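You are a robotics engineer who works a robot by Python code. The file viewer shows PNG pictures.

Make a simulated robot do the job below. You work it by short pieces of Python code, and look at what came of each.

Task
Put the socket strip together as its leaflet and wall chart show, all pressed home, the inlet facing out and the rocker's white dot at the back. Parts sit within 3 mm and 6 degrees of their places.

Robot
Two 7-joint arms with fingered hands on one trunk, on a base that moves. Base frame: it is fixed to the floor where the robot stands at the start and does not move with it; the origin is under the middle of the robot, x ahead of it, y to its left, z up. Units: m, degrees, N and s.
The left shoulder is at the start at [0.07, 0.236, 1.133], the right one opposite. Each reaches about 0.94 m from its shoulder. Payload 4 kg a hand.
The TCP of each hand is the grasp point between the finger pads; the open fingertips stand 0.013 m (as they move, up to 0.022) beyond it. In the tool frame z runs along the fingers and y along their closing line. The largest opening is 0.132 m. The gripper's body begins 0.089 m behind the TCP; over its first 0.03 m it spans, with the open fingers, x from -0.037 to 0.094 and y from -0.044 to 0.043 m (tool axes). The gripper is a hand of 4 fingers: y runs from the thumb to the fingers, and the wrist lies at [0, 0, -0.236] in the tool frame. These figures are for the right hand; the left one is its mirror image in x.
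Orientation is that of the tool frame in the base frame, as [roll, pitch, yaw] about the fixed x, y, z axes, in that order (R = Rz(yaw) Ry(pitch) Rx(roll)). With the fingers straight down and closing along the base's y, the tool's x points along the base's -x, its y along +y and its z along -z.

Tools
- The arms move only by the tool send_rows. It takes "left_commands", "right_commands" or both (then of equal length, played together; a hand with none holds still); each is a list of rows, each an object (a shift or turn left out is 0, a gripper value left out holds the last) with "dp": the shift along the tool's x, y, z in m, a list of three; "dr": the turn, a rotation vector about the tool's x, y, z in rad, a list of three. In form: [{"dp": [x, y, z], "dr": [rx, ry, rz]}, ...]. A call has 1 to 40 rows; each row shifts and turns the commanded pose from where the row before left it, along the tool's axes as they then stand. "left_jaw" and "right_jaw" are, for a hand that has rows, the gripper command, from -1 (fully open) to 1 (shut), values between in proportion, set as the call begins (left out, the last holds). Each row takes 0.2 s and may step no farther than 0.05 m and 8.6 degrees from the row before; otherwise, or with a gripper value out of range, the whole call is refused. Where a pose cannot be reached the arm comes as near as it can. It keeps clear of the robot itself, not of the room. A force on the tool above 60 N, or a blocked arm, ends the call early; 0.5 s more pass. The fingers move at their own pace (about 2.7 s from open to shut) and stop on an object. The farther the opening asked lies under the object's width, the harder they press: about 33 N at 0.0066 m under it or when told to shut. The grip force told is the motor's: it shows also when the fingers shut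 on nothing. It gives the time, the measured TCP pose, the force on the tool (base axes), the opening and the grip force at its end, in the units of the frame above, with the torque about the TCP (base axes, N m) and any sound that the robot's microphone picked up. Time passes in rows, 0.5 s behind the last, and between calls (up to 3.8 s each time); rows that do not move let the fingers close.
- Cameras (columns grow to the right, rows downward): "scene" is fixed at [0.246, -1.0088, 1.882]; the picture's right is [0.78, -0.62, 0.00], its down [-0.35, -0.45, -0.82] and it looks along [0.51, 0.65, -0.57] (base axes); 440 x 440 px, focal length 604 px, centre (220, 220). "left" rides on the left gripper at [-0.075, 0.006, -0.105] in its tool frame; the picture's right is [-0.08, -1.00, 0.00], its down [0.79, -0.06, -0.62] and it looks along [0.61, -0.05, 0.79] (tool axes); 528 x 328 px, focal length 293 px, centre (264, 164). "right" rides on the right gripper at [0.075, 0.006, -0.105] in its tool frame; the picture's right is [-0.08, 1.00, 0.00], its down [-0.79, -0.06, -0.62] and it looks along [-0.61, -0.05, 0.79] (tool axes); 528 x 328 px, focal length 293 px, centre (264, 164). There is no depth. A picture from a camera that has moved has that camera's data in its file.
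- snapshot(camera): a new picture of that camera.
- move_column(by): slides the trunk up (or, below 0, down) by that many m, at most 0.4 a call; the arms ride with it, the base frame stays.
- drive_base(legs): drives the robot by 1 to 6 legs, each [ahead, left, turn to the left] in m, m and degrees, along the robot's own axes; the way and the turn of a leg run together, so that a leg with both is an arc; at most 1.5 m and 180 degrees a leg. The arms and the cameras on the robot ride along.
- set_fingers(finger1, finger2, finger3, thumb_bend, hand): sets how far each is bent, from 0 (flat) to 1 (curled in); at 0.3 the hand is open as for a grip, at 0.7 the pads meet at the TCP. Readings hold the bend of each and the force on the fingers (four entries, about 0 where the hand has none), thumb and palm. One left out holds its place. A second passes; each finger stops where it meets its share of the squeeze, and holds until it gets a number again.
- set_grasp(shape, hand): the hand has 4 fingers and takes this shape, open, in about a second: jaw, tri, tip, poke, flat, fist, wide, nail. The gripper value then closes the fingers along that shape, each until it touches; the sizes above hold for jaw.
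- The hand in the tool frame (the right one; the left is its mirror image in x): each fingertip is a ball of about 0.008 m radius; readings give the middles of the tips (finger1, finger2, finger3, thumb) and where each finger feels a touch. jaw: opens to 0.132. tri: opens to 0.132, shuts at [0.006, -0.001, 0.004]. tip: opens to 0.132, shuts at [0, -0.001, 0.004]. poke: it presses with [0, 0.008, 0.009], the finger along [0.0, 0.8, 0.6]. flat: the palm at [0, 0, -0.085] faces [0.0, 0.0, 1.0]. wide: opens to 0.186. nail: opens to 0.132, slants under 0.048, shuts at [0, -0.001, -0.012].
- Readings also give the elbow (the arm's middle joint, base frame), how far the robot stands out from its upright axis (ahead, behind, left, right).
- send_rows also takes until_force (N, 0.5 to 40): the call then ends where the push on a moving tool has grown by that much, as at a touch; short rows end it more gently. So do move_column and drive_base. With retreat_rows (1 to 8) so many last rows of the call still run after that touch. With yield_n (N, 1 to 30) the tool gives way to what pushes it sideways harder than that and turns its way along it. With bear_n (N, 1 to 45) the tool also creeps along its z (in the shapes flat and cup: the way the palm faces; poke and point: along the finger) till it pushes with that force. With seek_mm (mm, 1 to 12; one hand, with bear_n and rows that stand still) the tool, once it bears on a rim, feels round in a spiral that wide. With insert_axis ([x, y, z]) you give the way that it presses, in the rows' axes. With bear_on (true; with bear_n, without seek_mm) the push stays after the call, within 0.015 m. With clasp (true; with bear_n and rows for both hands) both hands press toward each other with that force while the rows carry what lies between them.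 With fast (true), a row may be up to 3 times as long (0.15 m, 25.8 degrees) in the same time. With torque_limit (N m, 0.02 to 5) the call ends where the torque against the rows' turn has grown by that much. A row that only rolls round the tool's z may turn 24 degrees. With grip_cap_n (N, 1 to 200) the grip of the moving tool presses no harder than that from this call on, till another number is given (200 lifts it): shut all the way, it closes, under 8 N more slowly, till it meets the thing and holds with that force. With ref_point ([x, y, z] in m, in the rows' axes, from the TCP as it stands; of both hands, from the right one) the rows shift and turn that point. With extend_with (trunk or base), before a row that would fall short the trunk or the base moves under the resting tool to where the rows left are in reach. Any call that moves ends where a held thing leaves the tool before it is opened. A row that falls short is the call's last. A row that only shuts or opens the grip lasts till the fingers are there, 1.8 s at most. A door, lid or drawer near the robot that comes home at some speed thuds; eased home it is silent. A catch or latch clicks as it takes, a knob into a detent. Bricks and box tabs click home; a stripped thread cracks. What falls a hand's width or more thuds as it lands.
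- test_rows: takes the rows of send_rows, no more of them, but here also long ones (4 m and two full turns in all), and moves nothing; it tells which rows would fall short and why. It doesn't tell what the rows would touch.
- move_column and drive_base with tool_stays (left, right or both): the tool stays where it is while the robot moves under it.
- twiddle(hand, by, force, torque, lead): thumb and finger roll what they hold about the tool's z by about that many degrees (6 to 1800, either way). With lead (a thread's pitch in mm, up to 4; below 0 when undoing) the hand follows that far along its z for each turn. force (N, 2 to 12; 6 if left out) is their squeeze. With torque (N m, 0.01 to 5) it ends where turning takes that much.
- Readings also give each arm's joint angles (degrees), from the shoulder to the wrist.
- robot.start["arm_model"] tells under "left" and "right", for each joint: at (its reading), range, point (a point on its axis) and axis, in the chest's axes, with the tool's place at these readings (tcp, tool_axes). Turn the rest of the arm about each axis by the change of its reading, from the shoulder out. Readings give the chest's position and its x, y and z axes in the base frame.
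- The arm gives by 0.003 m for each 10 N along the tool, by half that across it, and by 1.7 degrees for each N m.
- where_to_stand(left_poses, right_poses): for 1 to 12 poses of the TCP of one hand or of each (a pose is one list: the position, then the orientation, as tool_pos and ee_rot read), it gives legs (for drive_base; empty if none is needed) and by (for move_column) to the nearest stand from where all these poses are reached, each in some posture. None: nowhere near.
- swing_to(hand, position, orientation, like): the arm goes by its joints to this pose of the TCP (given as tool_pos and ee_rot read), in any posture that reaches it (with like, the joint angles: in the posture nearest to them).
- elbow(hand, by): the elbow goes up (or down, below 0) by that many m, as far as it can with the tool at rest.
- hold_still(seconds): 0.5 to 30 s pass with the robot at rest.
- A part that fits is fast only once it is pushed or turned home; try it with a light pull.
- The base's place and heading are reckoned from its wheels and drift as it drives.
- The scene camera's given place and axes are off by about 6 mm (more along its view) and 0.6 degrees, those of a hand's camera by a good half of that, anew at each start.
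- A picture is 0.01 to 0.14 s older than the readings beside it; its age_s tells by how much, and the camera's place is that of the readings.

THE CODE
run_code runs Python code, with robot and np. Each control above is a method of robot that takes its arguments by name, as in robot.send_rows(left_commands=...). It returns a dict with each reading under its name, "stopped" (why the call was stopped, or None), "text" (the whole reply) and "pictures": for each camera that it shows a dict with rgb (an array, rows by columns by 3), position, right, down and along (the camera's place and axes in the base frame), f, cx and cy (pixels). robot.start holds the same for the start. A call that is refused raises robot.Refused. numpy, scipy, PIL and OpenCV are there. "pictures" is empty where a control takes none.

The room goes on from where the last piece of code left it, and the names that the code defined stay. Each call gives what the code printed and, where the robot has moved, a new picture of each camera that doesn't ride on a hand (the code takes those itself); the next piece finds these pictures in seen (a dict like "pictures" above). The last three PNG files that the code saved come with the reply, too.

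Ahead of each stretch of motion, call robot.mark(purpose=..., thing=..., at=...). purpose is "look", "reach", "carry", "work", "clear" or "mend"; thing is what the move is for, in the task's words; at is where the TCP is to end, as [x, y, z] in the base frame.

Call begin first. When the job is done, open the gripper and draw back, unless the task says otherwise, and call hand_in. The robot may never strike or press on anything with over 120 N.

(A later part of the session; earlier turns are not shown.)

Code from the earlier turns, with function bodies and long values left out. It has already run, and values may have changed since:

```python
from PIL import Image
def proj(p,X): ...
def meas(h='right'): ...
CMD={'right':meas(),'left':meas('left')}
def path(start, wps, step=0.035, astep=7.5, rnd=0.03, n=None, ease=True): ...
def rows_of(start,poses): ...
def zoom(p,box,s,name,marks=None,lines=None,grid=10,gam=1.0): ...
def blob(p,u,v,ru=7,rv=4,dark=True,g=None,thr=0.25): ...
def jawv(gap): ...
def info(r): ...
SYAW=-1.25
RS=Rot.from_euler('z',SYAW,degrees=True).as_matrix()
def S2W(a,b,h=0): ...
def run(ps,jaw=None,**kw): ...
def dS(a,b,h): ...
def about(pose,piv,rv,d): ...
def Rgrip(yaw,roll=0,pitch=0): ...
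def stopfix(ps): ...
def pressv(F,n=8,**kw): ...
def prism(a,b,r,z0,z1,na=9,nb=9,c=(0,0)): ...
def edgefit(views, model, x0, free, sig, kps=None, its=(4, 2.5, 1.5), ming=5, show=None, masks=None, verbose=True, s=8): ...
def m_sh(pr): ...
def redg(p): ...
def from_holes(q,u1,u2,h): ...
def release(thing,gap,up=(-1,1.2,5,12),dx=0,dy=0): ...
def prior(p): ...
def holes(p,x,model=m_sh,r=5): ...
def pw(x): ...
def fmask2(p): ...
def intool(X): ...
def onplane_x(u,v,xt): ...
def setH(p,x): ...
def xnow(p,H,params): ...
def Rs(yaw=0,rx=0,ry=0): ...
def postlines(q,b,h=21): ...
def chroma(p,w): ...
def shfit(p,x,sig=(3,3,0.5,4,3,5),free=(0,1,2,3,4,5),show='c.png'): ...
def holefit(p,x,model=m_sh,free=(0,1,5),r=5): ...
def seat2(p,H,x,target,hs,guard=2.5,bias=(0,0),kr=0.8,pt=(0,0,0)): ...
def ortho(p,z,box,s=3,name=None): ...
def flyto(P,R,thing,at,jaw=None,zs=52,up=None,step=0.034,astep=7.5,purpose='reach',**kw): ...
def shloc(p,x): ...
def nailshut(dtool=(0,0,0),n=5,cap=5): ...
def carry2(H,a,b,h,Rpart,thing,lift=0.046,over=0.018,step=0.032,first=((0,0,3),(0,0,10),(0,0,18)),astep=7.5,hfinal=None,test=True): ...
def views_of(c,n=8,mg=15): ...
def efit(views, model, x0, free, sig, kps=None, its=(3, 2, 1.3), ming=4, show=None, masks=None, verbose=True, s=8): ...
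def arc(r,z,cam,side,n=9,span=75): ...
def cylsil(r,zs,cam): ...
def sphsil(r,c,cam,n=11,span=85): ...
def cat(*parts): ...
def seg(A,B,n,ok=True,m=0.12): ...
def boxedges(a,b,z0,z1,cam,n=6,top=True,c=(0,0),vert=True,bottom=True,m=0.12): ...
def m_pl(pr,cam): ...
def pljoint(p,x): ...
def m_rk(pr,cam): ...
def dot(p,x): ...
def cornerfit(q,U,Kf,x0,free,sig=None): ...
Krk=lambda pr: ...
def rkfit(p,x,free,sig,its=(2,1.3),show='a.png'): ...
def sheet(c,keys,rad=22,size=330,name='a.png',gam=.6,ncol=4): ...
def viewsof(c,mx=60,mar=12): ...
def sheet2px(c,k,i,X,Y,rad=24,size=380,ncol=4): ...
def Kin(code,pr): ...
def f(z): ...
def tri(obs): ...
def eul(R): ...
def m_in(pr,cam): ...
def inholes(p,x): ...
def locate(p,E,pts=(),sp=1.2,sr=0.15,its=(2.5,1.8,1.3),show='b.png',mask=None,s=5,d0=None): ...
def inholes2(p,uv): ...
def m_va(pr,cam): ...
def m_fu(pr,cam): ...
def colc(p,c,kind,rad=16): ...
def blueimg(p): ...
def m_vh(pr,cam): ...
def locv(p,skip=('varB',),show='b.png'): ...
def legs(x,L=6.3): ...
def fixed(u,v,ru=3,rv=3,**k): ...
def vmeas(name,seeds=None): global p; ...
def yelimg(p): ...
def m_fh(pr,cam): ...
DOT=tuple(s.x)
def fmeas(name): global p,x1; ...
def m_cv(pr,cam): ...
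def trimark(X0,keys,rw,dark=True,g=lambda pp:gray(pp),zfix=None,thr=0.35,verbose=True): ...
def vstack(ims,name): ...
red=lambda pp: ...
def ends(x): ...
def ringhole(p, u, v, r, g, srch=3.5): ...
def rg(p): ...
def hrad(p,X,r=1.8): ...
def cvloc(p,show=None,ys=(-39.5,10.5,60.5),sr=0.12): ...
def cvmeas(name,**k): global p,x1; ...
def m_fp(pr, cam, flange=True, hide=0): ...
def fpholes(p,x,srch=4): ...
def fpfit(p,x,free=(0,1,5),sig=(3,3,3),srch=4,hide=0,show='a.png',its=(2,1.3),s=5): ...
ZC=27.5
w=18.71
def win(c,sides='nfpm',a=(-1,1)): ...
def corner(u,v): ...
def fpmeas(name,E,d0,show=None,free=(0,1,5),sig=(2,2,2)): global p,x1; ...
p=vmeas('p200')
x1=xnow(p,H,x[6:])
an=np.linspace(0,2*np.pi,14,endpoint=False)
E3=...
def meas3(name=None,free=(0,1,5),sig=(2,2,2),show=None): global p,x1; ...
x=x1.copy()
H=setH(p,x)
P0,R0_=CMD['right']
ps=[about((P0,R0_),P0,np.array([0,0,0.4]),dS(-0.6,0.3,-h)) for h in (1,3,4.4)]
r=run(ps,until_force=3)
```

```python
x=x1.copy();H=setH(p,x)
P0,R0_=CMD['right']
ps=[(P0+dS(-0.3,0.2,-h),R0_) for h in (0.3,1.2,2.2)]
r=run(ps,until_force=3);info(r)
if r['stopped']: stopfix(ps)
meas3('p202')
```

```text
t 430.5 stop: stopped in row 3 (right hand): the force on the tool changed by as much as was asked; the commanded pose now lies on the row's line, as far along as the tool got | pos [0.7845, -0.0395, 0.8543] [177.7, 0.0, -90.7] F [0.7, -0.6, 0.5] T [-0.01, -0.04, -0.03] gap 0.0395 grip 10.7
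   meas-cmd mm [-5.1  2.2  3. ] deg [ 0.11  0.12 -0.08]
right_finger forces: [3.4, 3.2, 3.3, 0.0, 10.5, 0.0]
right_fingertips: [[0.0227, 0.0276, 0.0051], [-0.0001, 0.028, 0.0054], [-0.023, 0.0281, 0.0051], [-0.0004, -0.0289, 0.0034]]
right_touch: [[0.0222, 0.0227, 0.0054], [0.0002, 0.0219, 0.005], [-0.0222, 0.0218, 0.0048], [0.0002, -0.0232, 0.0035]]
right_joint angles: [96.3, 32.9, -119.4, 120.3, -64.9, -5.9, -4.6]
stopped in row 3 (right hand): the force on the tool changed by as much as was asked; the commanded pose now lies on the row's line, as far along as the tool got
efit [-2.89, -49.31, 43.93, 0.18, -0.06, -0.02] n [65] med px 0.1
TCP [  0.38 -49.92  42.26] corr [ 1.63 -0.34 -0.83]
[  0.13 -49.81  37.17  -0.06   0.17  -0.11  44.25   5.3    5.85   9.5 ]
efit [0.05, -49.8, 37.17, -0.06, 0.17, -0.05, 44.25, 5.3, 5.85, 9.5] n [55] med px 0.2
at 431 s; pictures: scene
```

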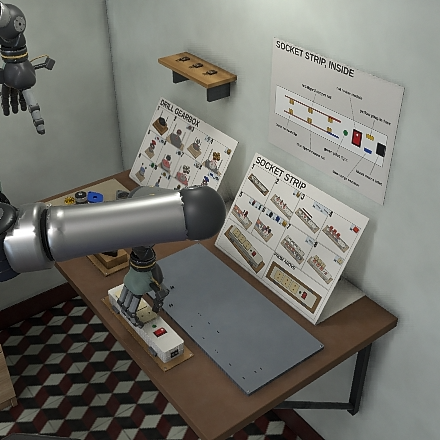

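```python
x=x1.copy();H=setH(p,x)
P0,R0_=CMD['right'];Pu=np.array([P0[0],P0[1],meas()[0][2]])
robot.mark(purpose='work',thing='beige face plate',at=[float(v) for v in Pu+dS(-3,0,5)])
ps=[(Pu+dS(0,0,h),R0_) for h in (-0.5,0.5,5,9)]+[(Pu+dS(-1,0,10.5),R0_)]
r=run(ps,jaw=jawv(0.047));info(r)
p=vmeas('p203');locate(p,E3,(),show=None,d0=(1.3,-0.4,-1),its=(3.5,2.5,1.5))
x1=fpfit(p,np.r_[0,-50,34.5,0,0,0,x[6:]],free=(0,1,2,3,4,5),sig=(.5,.5,3,3,3,2),srch=4,its=(3,2,1.3))
```

```text
t 432.4 stop: None | pos [0.7862, -0.0401, 0.8625] [177.6, 0.0, -90.6] F [0.5, -0.1, 0.0] T [0.0, -0.02, 0.0] gap 0.0472 grip 0.1
   meas-cmd mm [-2.4  1.6 -2.3] deg [0.11 0.22 0.02]
right_finger forces: [0.0, 0.0, 0.0, 0.1, 0.1, 0.1]
right_fingertips: [[0.0227, 0.032, 0.0048], [-0.0003, 0.0307, 0.0047], [-0.0234, 0.0307, 0.0051], [-0.0001, -0.0332, 0.0032]]
right_joint angles: [97.3, 33.1, -118.7, 121.2, -65.7, -4.9, -3.9]
efit [-0.74, -49.02, 53.76, 0.18, -0.04, 0.0] n [64] med px 0.1
TCP [  0.03 -49.25  51.5 ] corr [ 0.39 -0.13 -1.13]
efit [-0.32, -49.87, 34.55, 0.22, 0.28, 0.38, 44.25, 5.3, 5.85, 9.5] n [61] med px 0.21
at 432 s; pictures: scene, a.png
```

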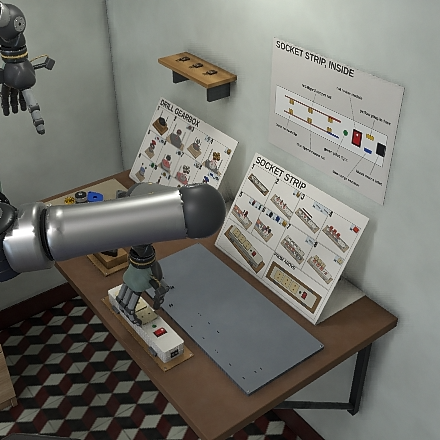

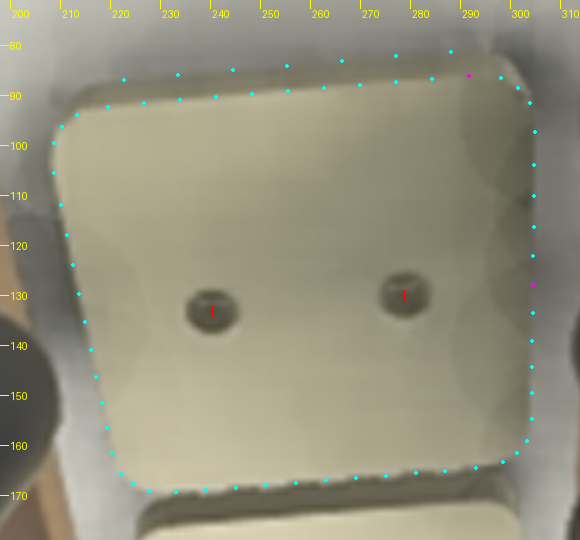

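```python
x=x1.copy()
P0,R0_=CMD['right'];ax=RS.T@(R0_@np.array([1.,0,0]))
ps=[about((P0,R0_),P0,1.4*ax,dS(d,-0.5,h)) for d,h in ((-1,2),(-2,2),(-3,1.8),(-3.5,1.5),(-3.5,1))]
print(eul(ps[-1][1]))
r=run(ps,jaw=jawv(0.003),grip_cap_n=12);info(r)
r=pressv(14,8)
```

```text
[179.2  -0.1 -90.6]
t 433.9 stop: None | pos [0.7824, -0.0391, 0.8657] [179.5, 0.1, -90.8] F [-0.3, -0.6, -0.5] T [0.01, -0.03, -0.02] gap 0.0152 grip 0.1
   meas-cmd mm [-2.7  3.  -0.1] deg [ 0.2  -0.28 -0.18]
right_finger forces: [0.0, 0.1, 0.0, 0.0, 0.0, 0.1]
right_fingertips: [[0.023, 0.0147, 0.0051], [0.0, 0.0141, 0.0052], [-0.0225, 0.0134, 0.0041], [0.0006, -0.0181, 0.0032]]
right_joint angles: [97.5, 33.6, -118.7, 123.6, -65.8, -7.6, -2.2]
t 436.0 stop: None | pos [0.7806, -0.0389, 0.86] [179.7, 0.1, -90.7] F [0.4, -2.0, 16.5] T [-0.03, -0.04, 0.01] gap 0.0044 grip 5.4
   meas-cmd mm [-4.5  3.2 -5.8] deg [ 0.2  -0.48 -0.08]
right_mean force: [0.05, -0.74, 10.93]
right_finger forces: [1.1, 0.0, 1.3, 0.0, 0.0, 0.0]
right_fingertips: [[0.0227, 0.005, 0.0029], [-0.0009, 0.0064, 0.003], [-0.0231, 0.0045, 0.0032], [-0.0005, -0.0063, 0.0016]]
right_touch: [[0.0185, 0.003, 0.0116], -, [-0.0215, 0.0041, 0.0124], -]
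right_joint angles: [96.4, 33.4, -119.0, 122.7, -65.3, -8.6, -2.9]
heard: snap
at 436 s; pictures: scene
```

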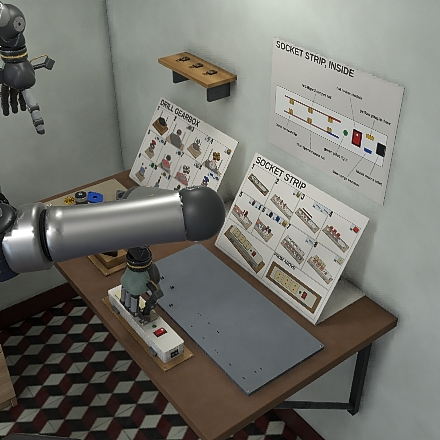

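```python
P0,R0_=CMD['right'];m=meas()[0];P1=np.array([P0[0],P0[1],m[2]+0.004])
Pe=S2W(-3,-175,175);Re=Rgrip(SYAW+90,0)
robot.mark(purpose='clear',thing='socket strip',at=[float(v) for v in Pe])
ps=[(P1,R0_),(P1+[0,0,0.010],R0_)];ps+=path(ps[-1],[(P1+[0,0,0.05],R0_),(Pe,Re)],step=0.032,rnd=0.025)
print(robot.test_rows(right_commands=rows_of(CMD['right'],ps))['text'])
r=run(ps,jaw=-1,grip_cap_n=200);info(r)
p=vmeas('p204')
zoom(p,(170,0,370,260),4,'b.png',grid=0)
ps_=robot.snapshot(camera='scene');ps_=ps_['pictures']['scene'] if 'pictures' in ps_ else ps_
Image.fromarray(ps_['rgb']).crop((90,260,230,380)).resize((1120,960),Image.BICUBIC).save('a.png')
```

```text
every row is in reach
right fingertips at the last pose, as now bent (base frame): [[0.771, -0.187, 0.981], [0.77, -0.164, 0.981], [0.772, -0.141, 0.981], [0.784, -0.164, 0.983]]
t 438.5 stop: None | pos [0.7774, -0.1657, 0.9823] [-179.9, 0.3, -91.2] F [0.6, -0.1, 0.6] T [-0.02, 0.01, 0.04] gap 0.1318 grip 0.1
   meas-cmd mm [-3.4 -0.6 -3.5] deg [ 0.3  -0.11  0.05]
right_finger forces: [0.1, 0.0, 0.0, 0.0, 0.0, 0.0]
right_fingertips: [[0.0227, 0.0734, 0.0046], [0.0001, 0.0739, 0.0057], [-0.0232, 0.0743, 0.0054], [0.0, -0.0762, 0.0041]]
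right_joint angles: [119.8, 58.8, -121.4, 134.0, -75.5, 7.0, -16.5]
at 438 s; pictures: scene, b.png, a.png
```

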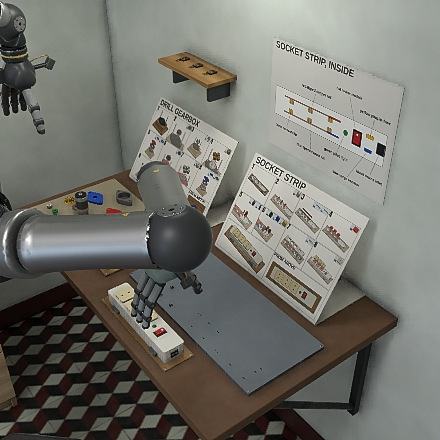

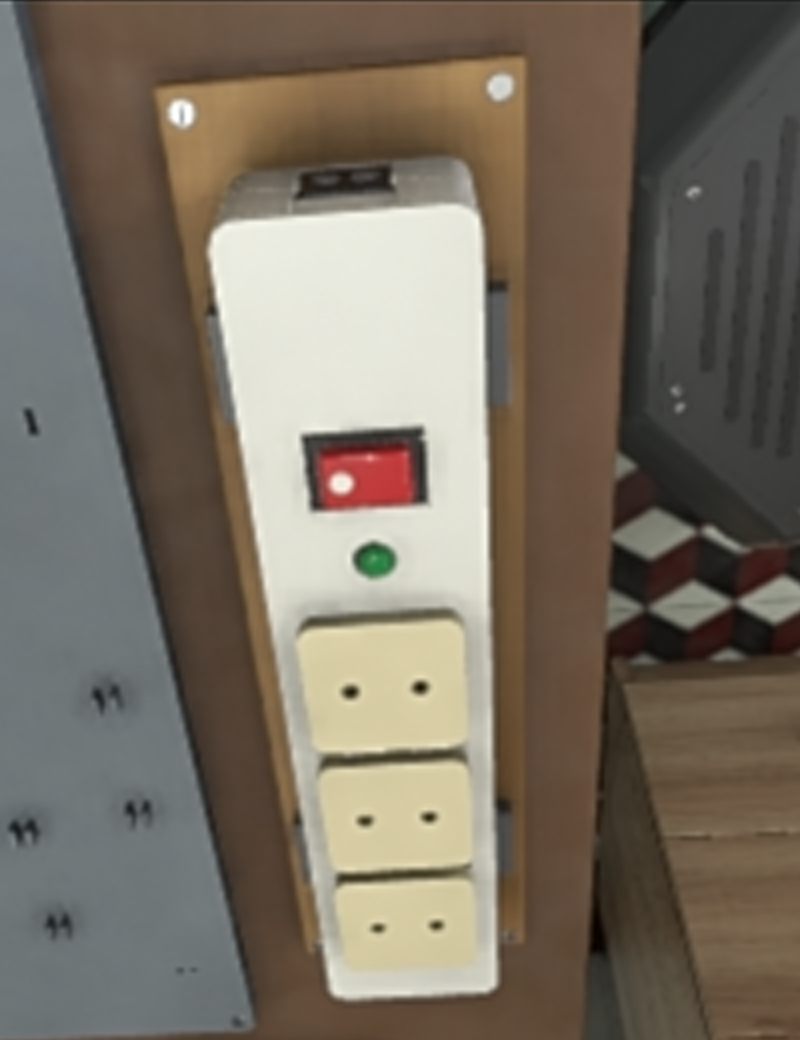

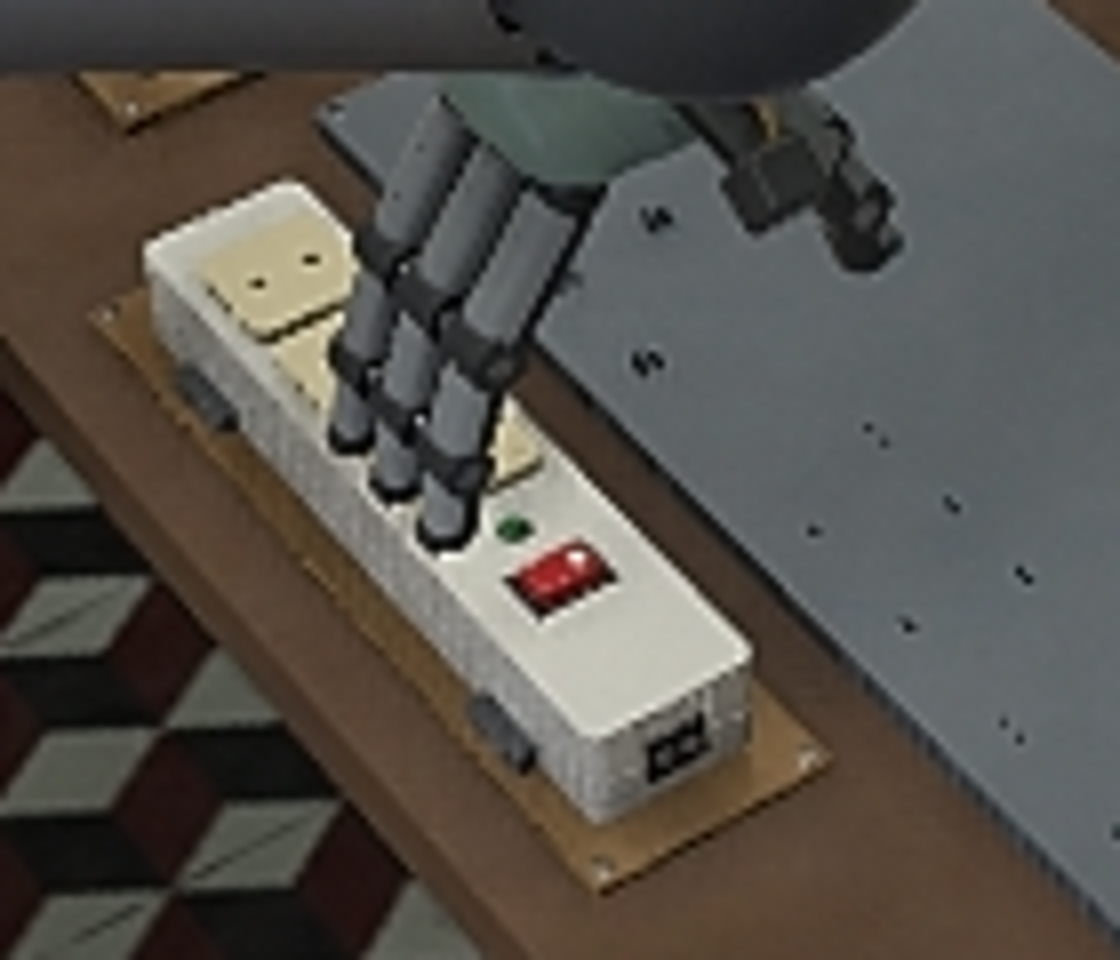

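```python
EF=[seg((s*29.17,-168,ZC),(s*29.17,88,ZC),30,m=0) for s in(-1,1)]+[seg((-20,94.97,ZC),(20,94.97,ZC),8),seg((-20,-176,ZC),(20,-176,ZC),8),E3[-1]]
locate(p,EF,[(DOT,lambda u,v:blob(p,255.3,120.8,5,5,dark=False,g=p['f32'][...,2],thr=.45))],show=None,its=(2,1.5,1.2))
for c in(50,0,-50):
    y=fpfit(p,np.r_[0,c,33.3,0,0,0,x[6:]],free=(0,1,5),sig=(2,2,2),srch=2,its=(1.5,1.2),show=None)
```

```text
efit [-6.5, -176.73, 173.23, 0.07, -0.02, -0.07] n [90] med px 0.1
TCP [  -5.65 -176.65  171.36] corr [ 0.43  0.03 -0.93]
efit [-0.08, 49.89, 33.3, 0.0, 0.0, 0.17, 44.25, 5.3, 5.85, 9.5] n [63] med px 0.14
efit [-0.08, -0.14, 33.3, 0.0, 0.0, 0.31, 44.25, 5.3, 5.85, 9.5] n [63] med px 0.2
efit [0.0, -50.22, 33.3, 0.0, 0.0, 0.6, 44.25, 5.3, 5.85, 9.5] n [63] med px 0.2
at 438 s; pictures: none, as the robot has not moved
```

Request:
hand_in()

```text
Handed in.
```

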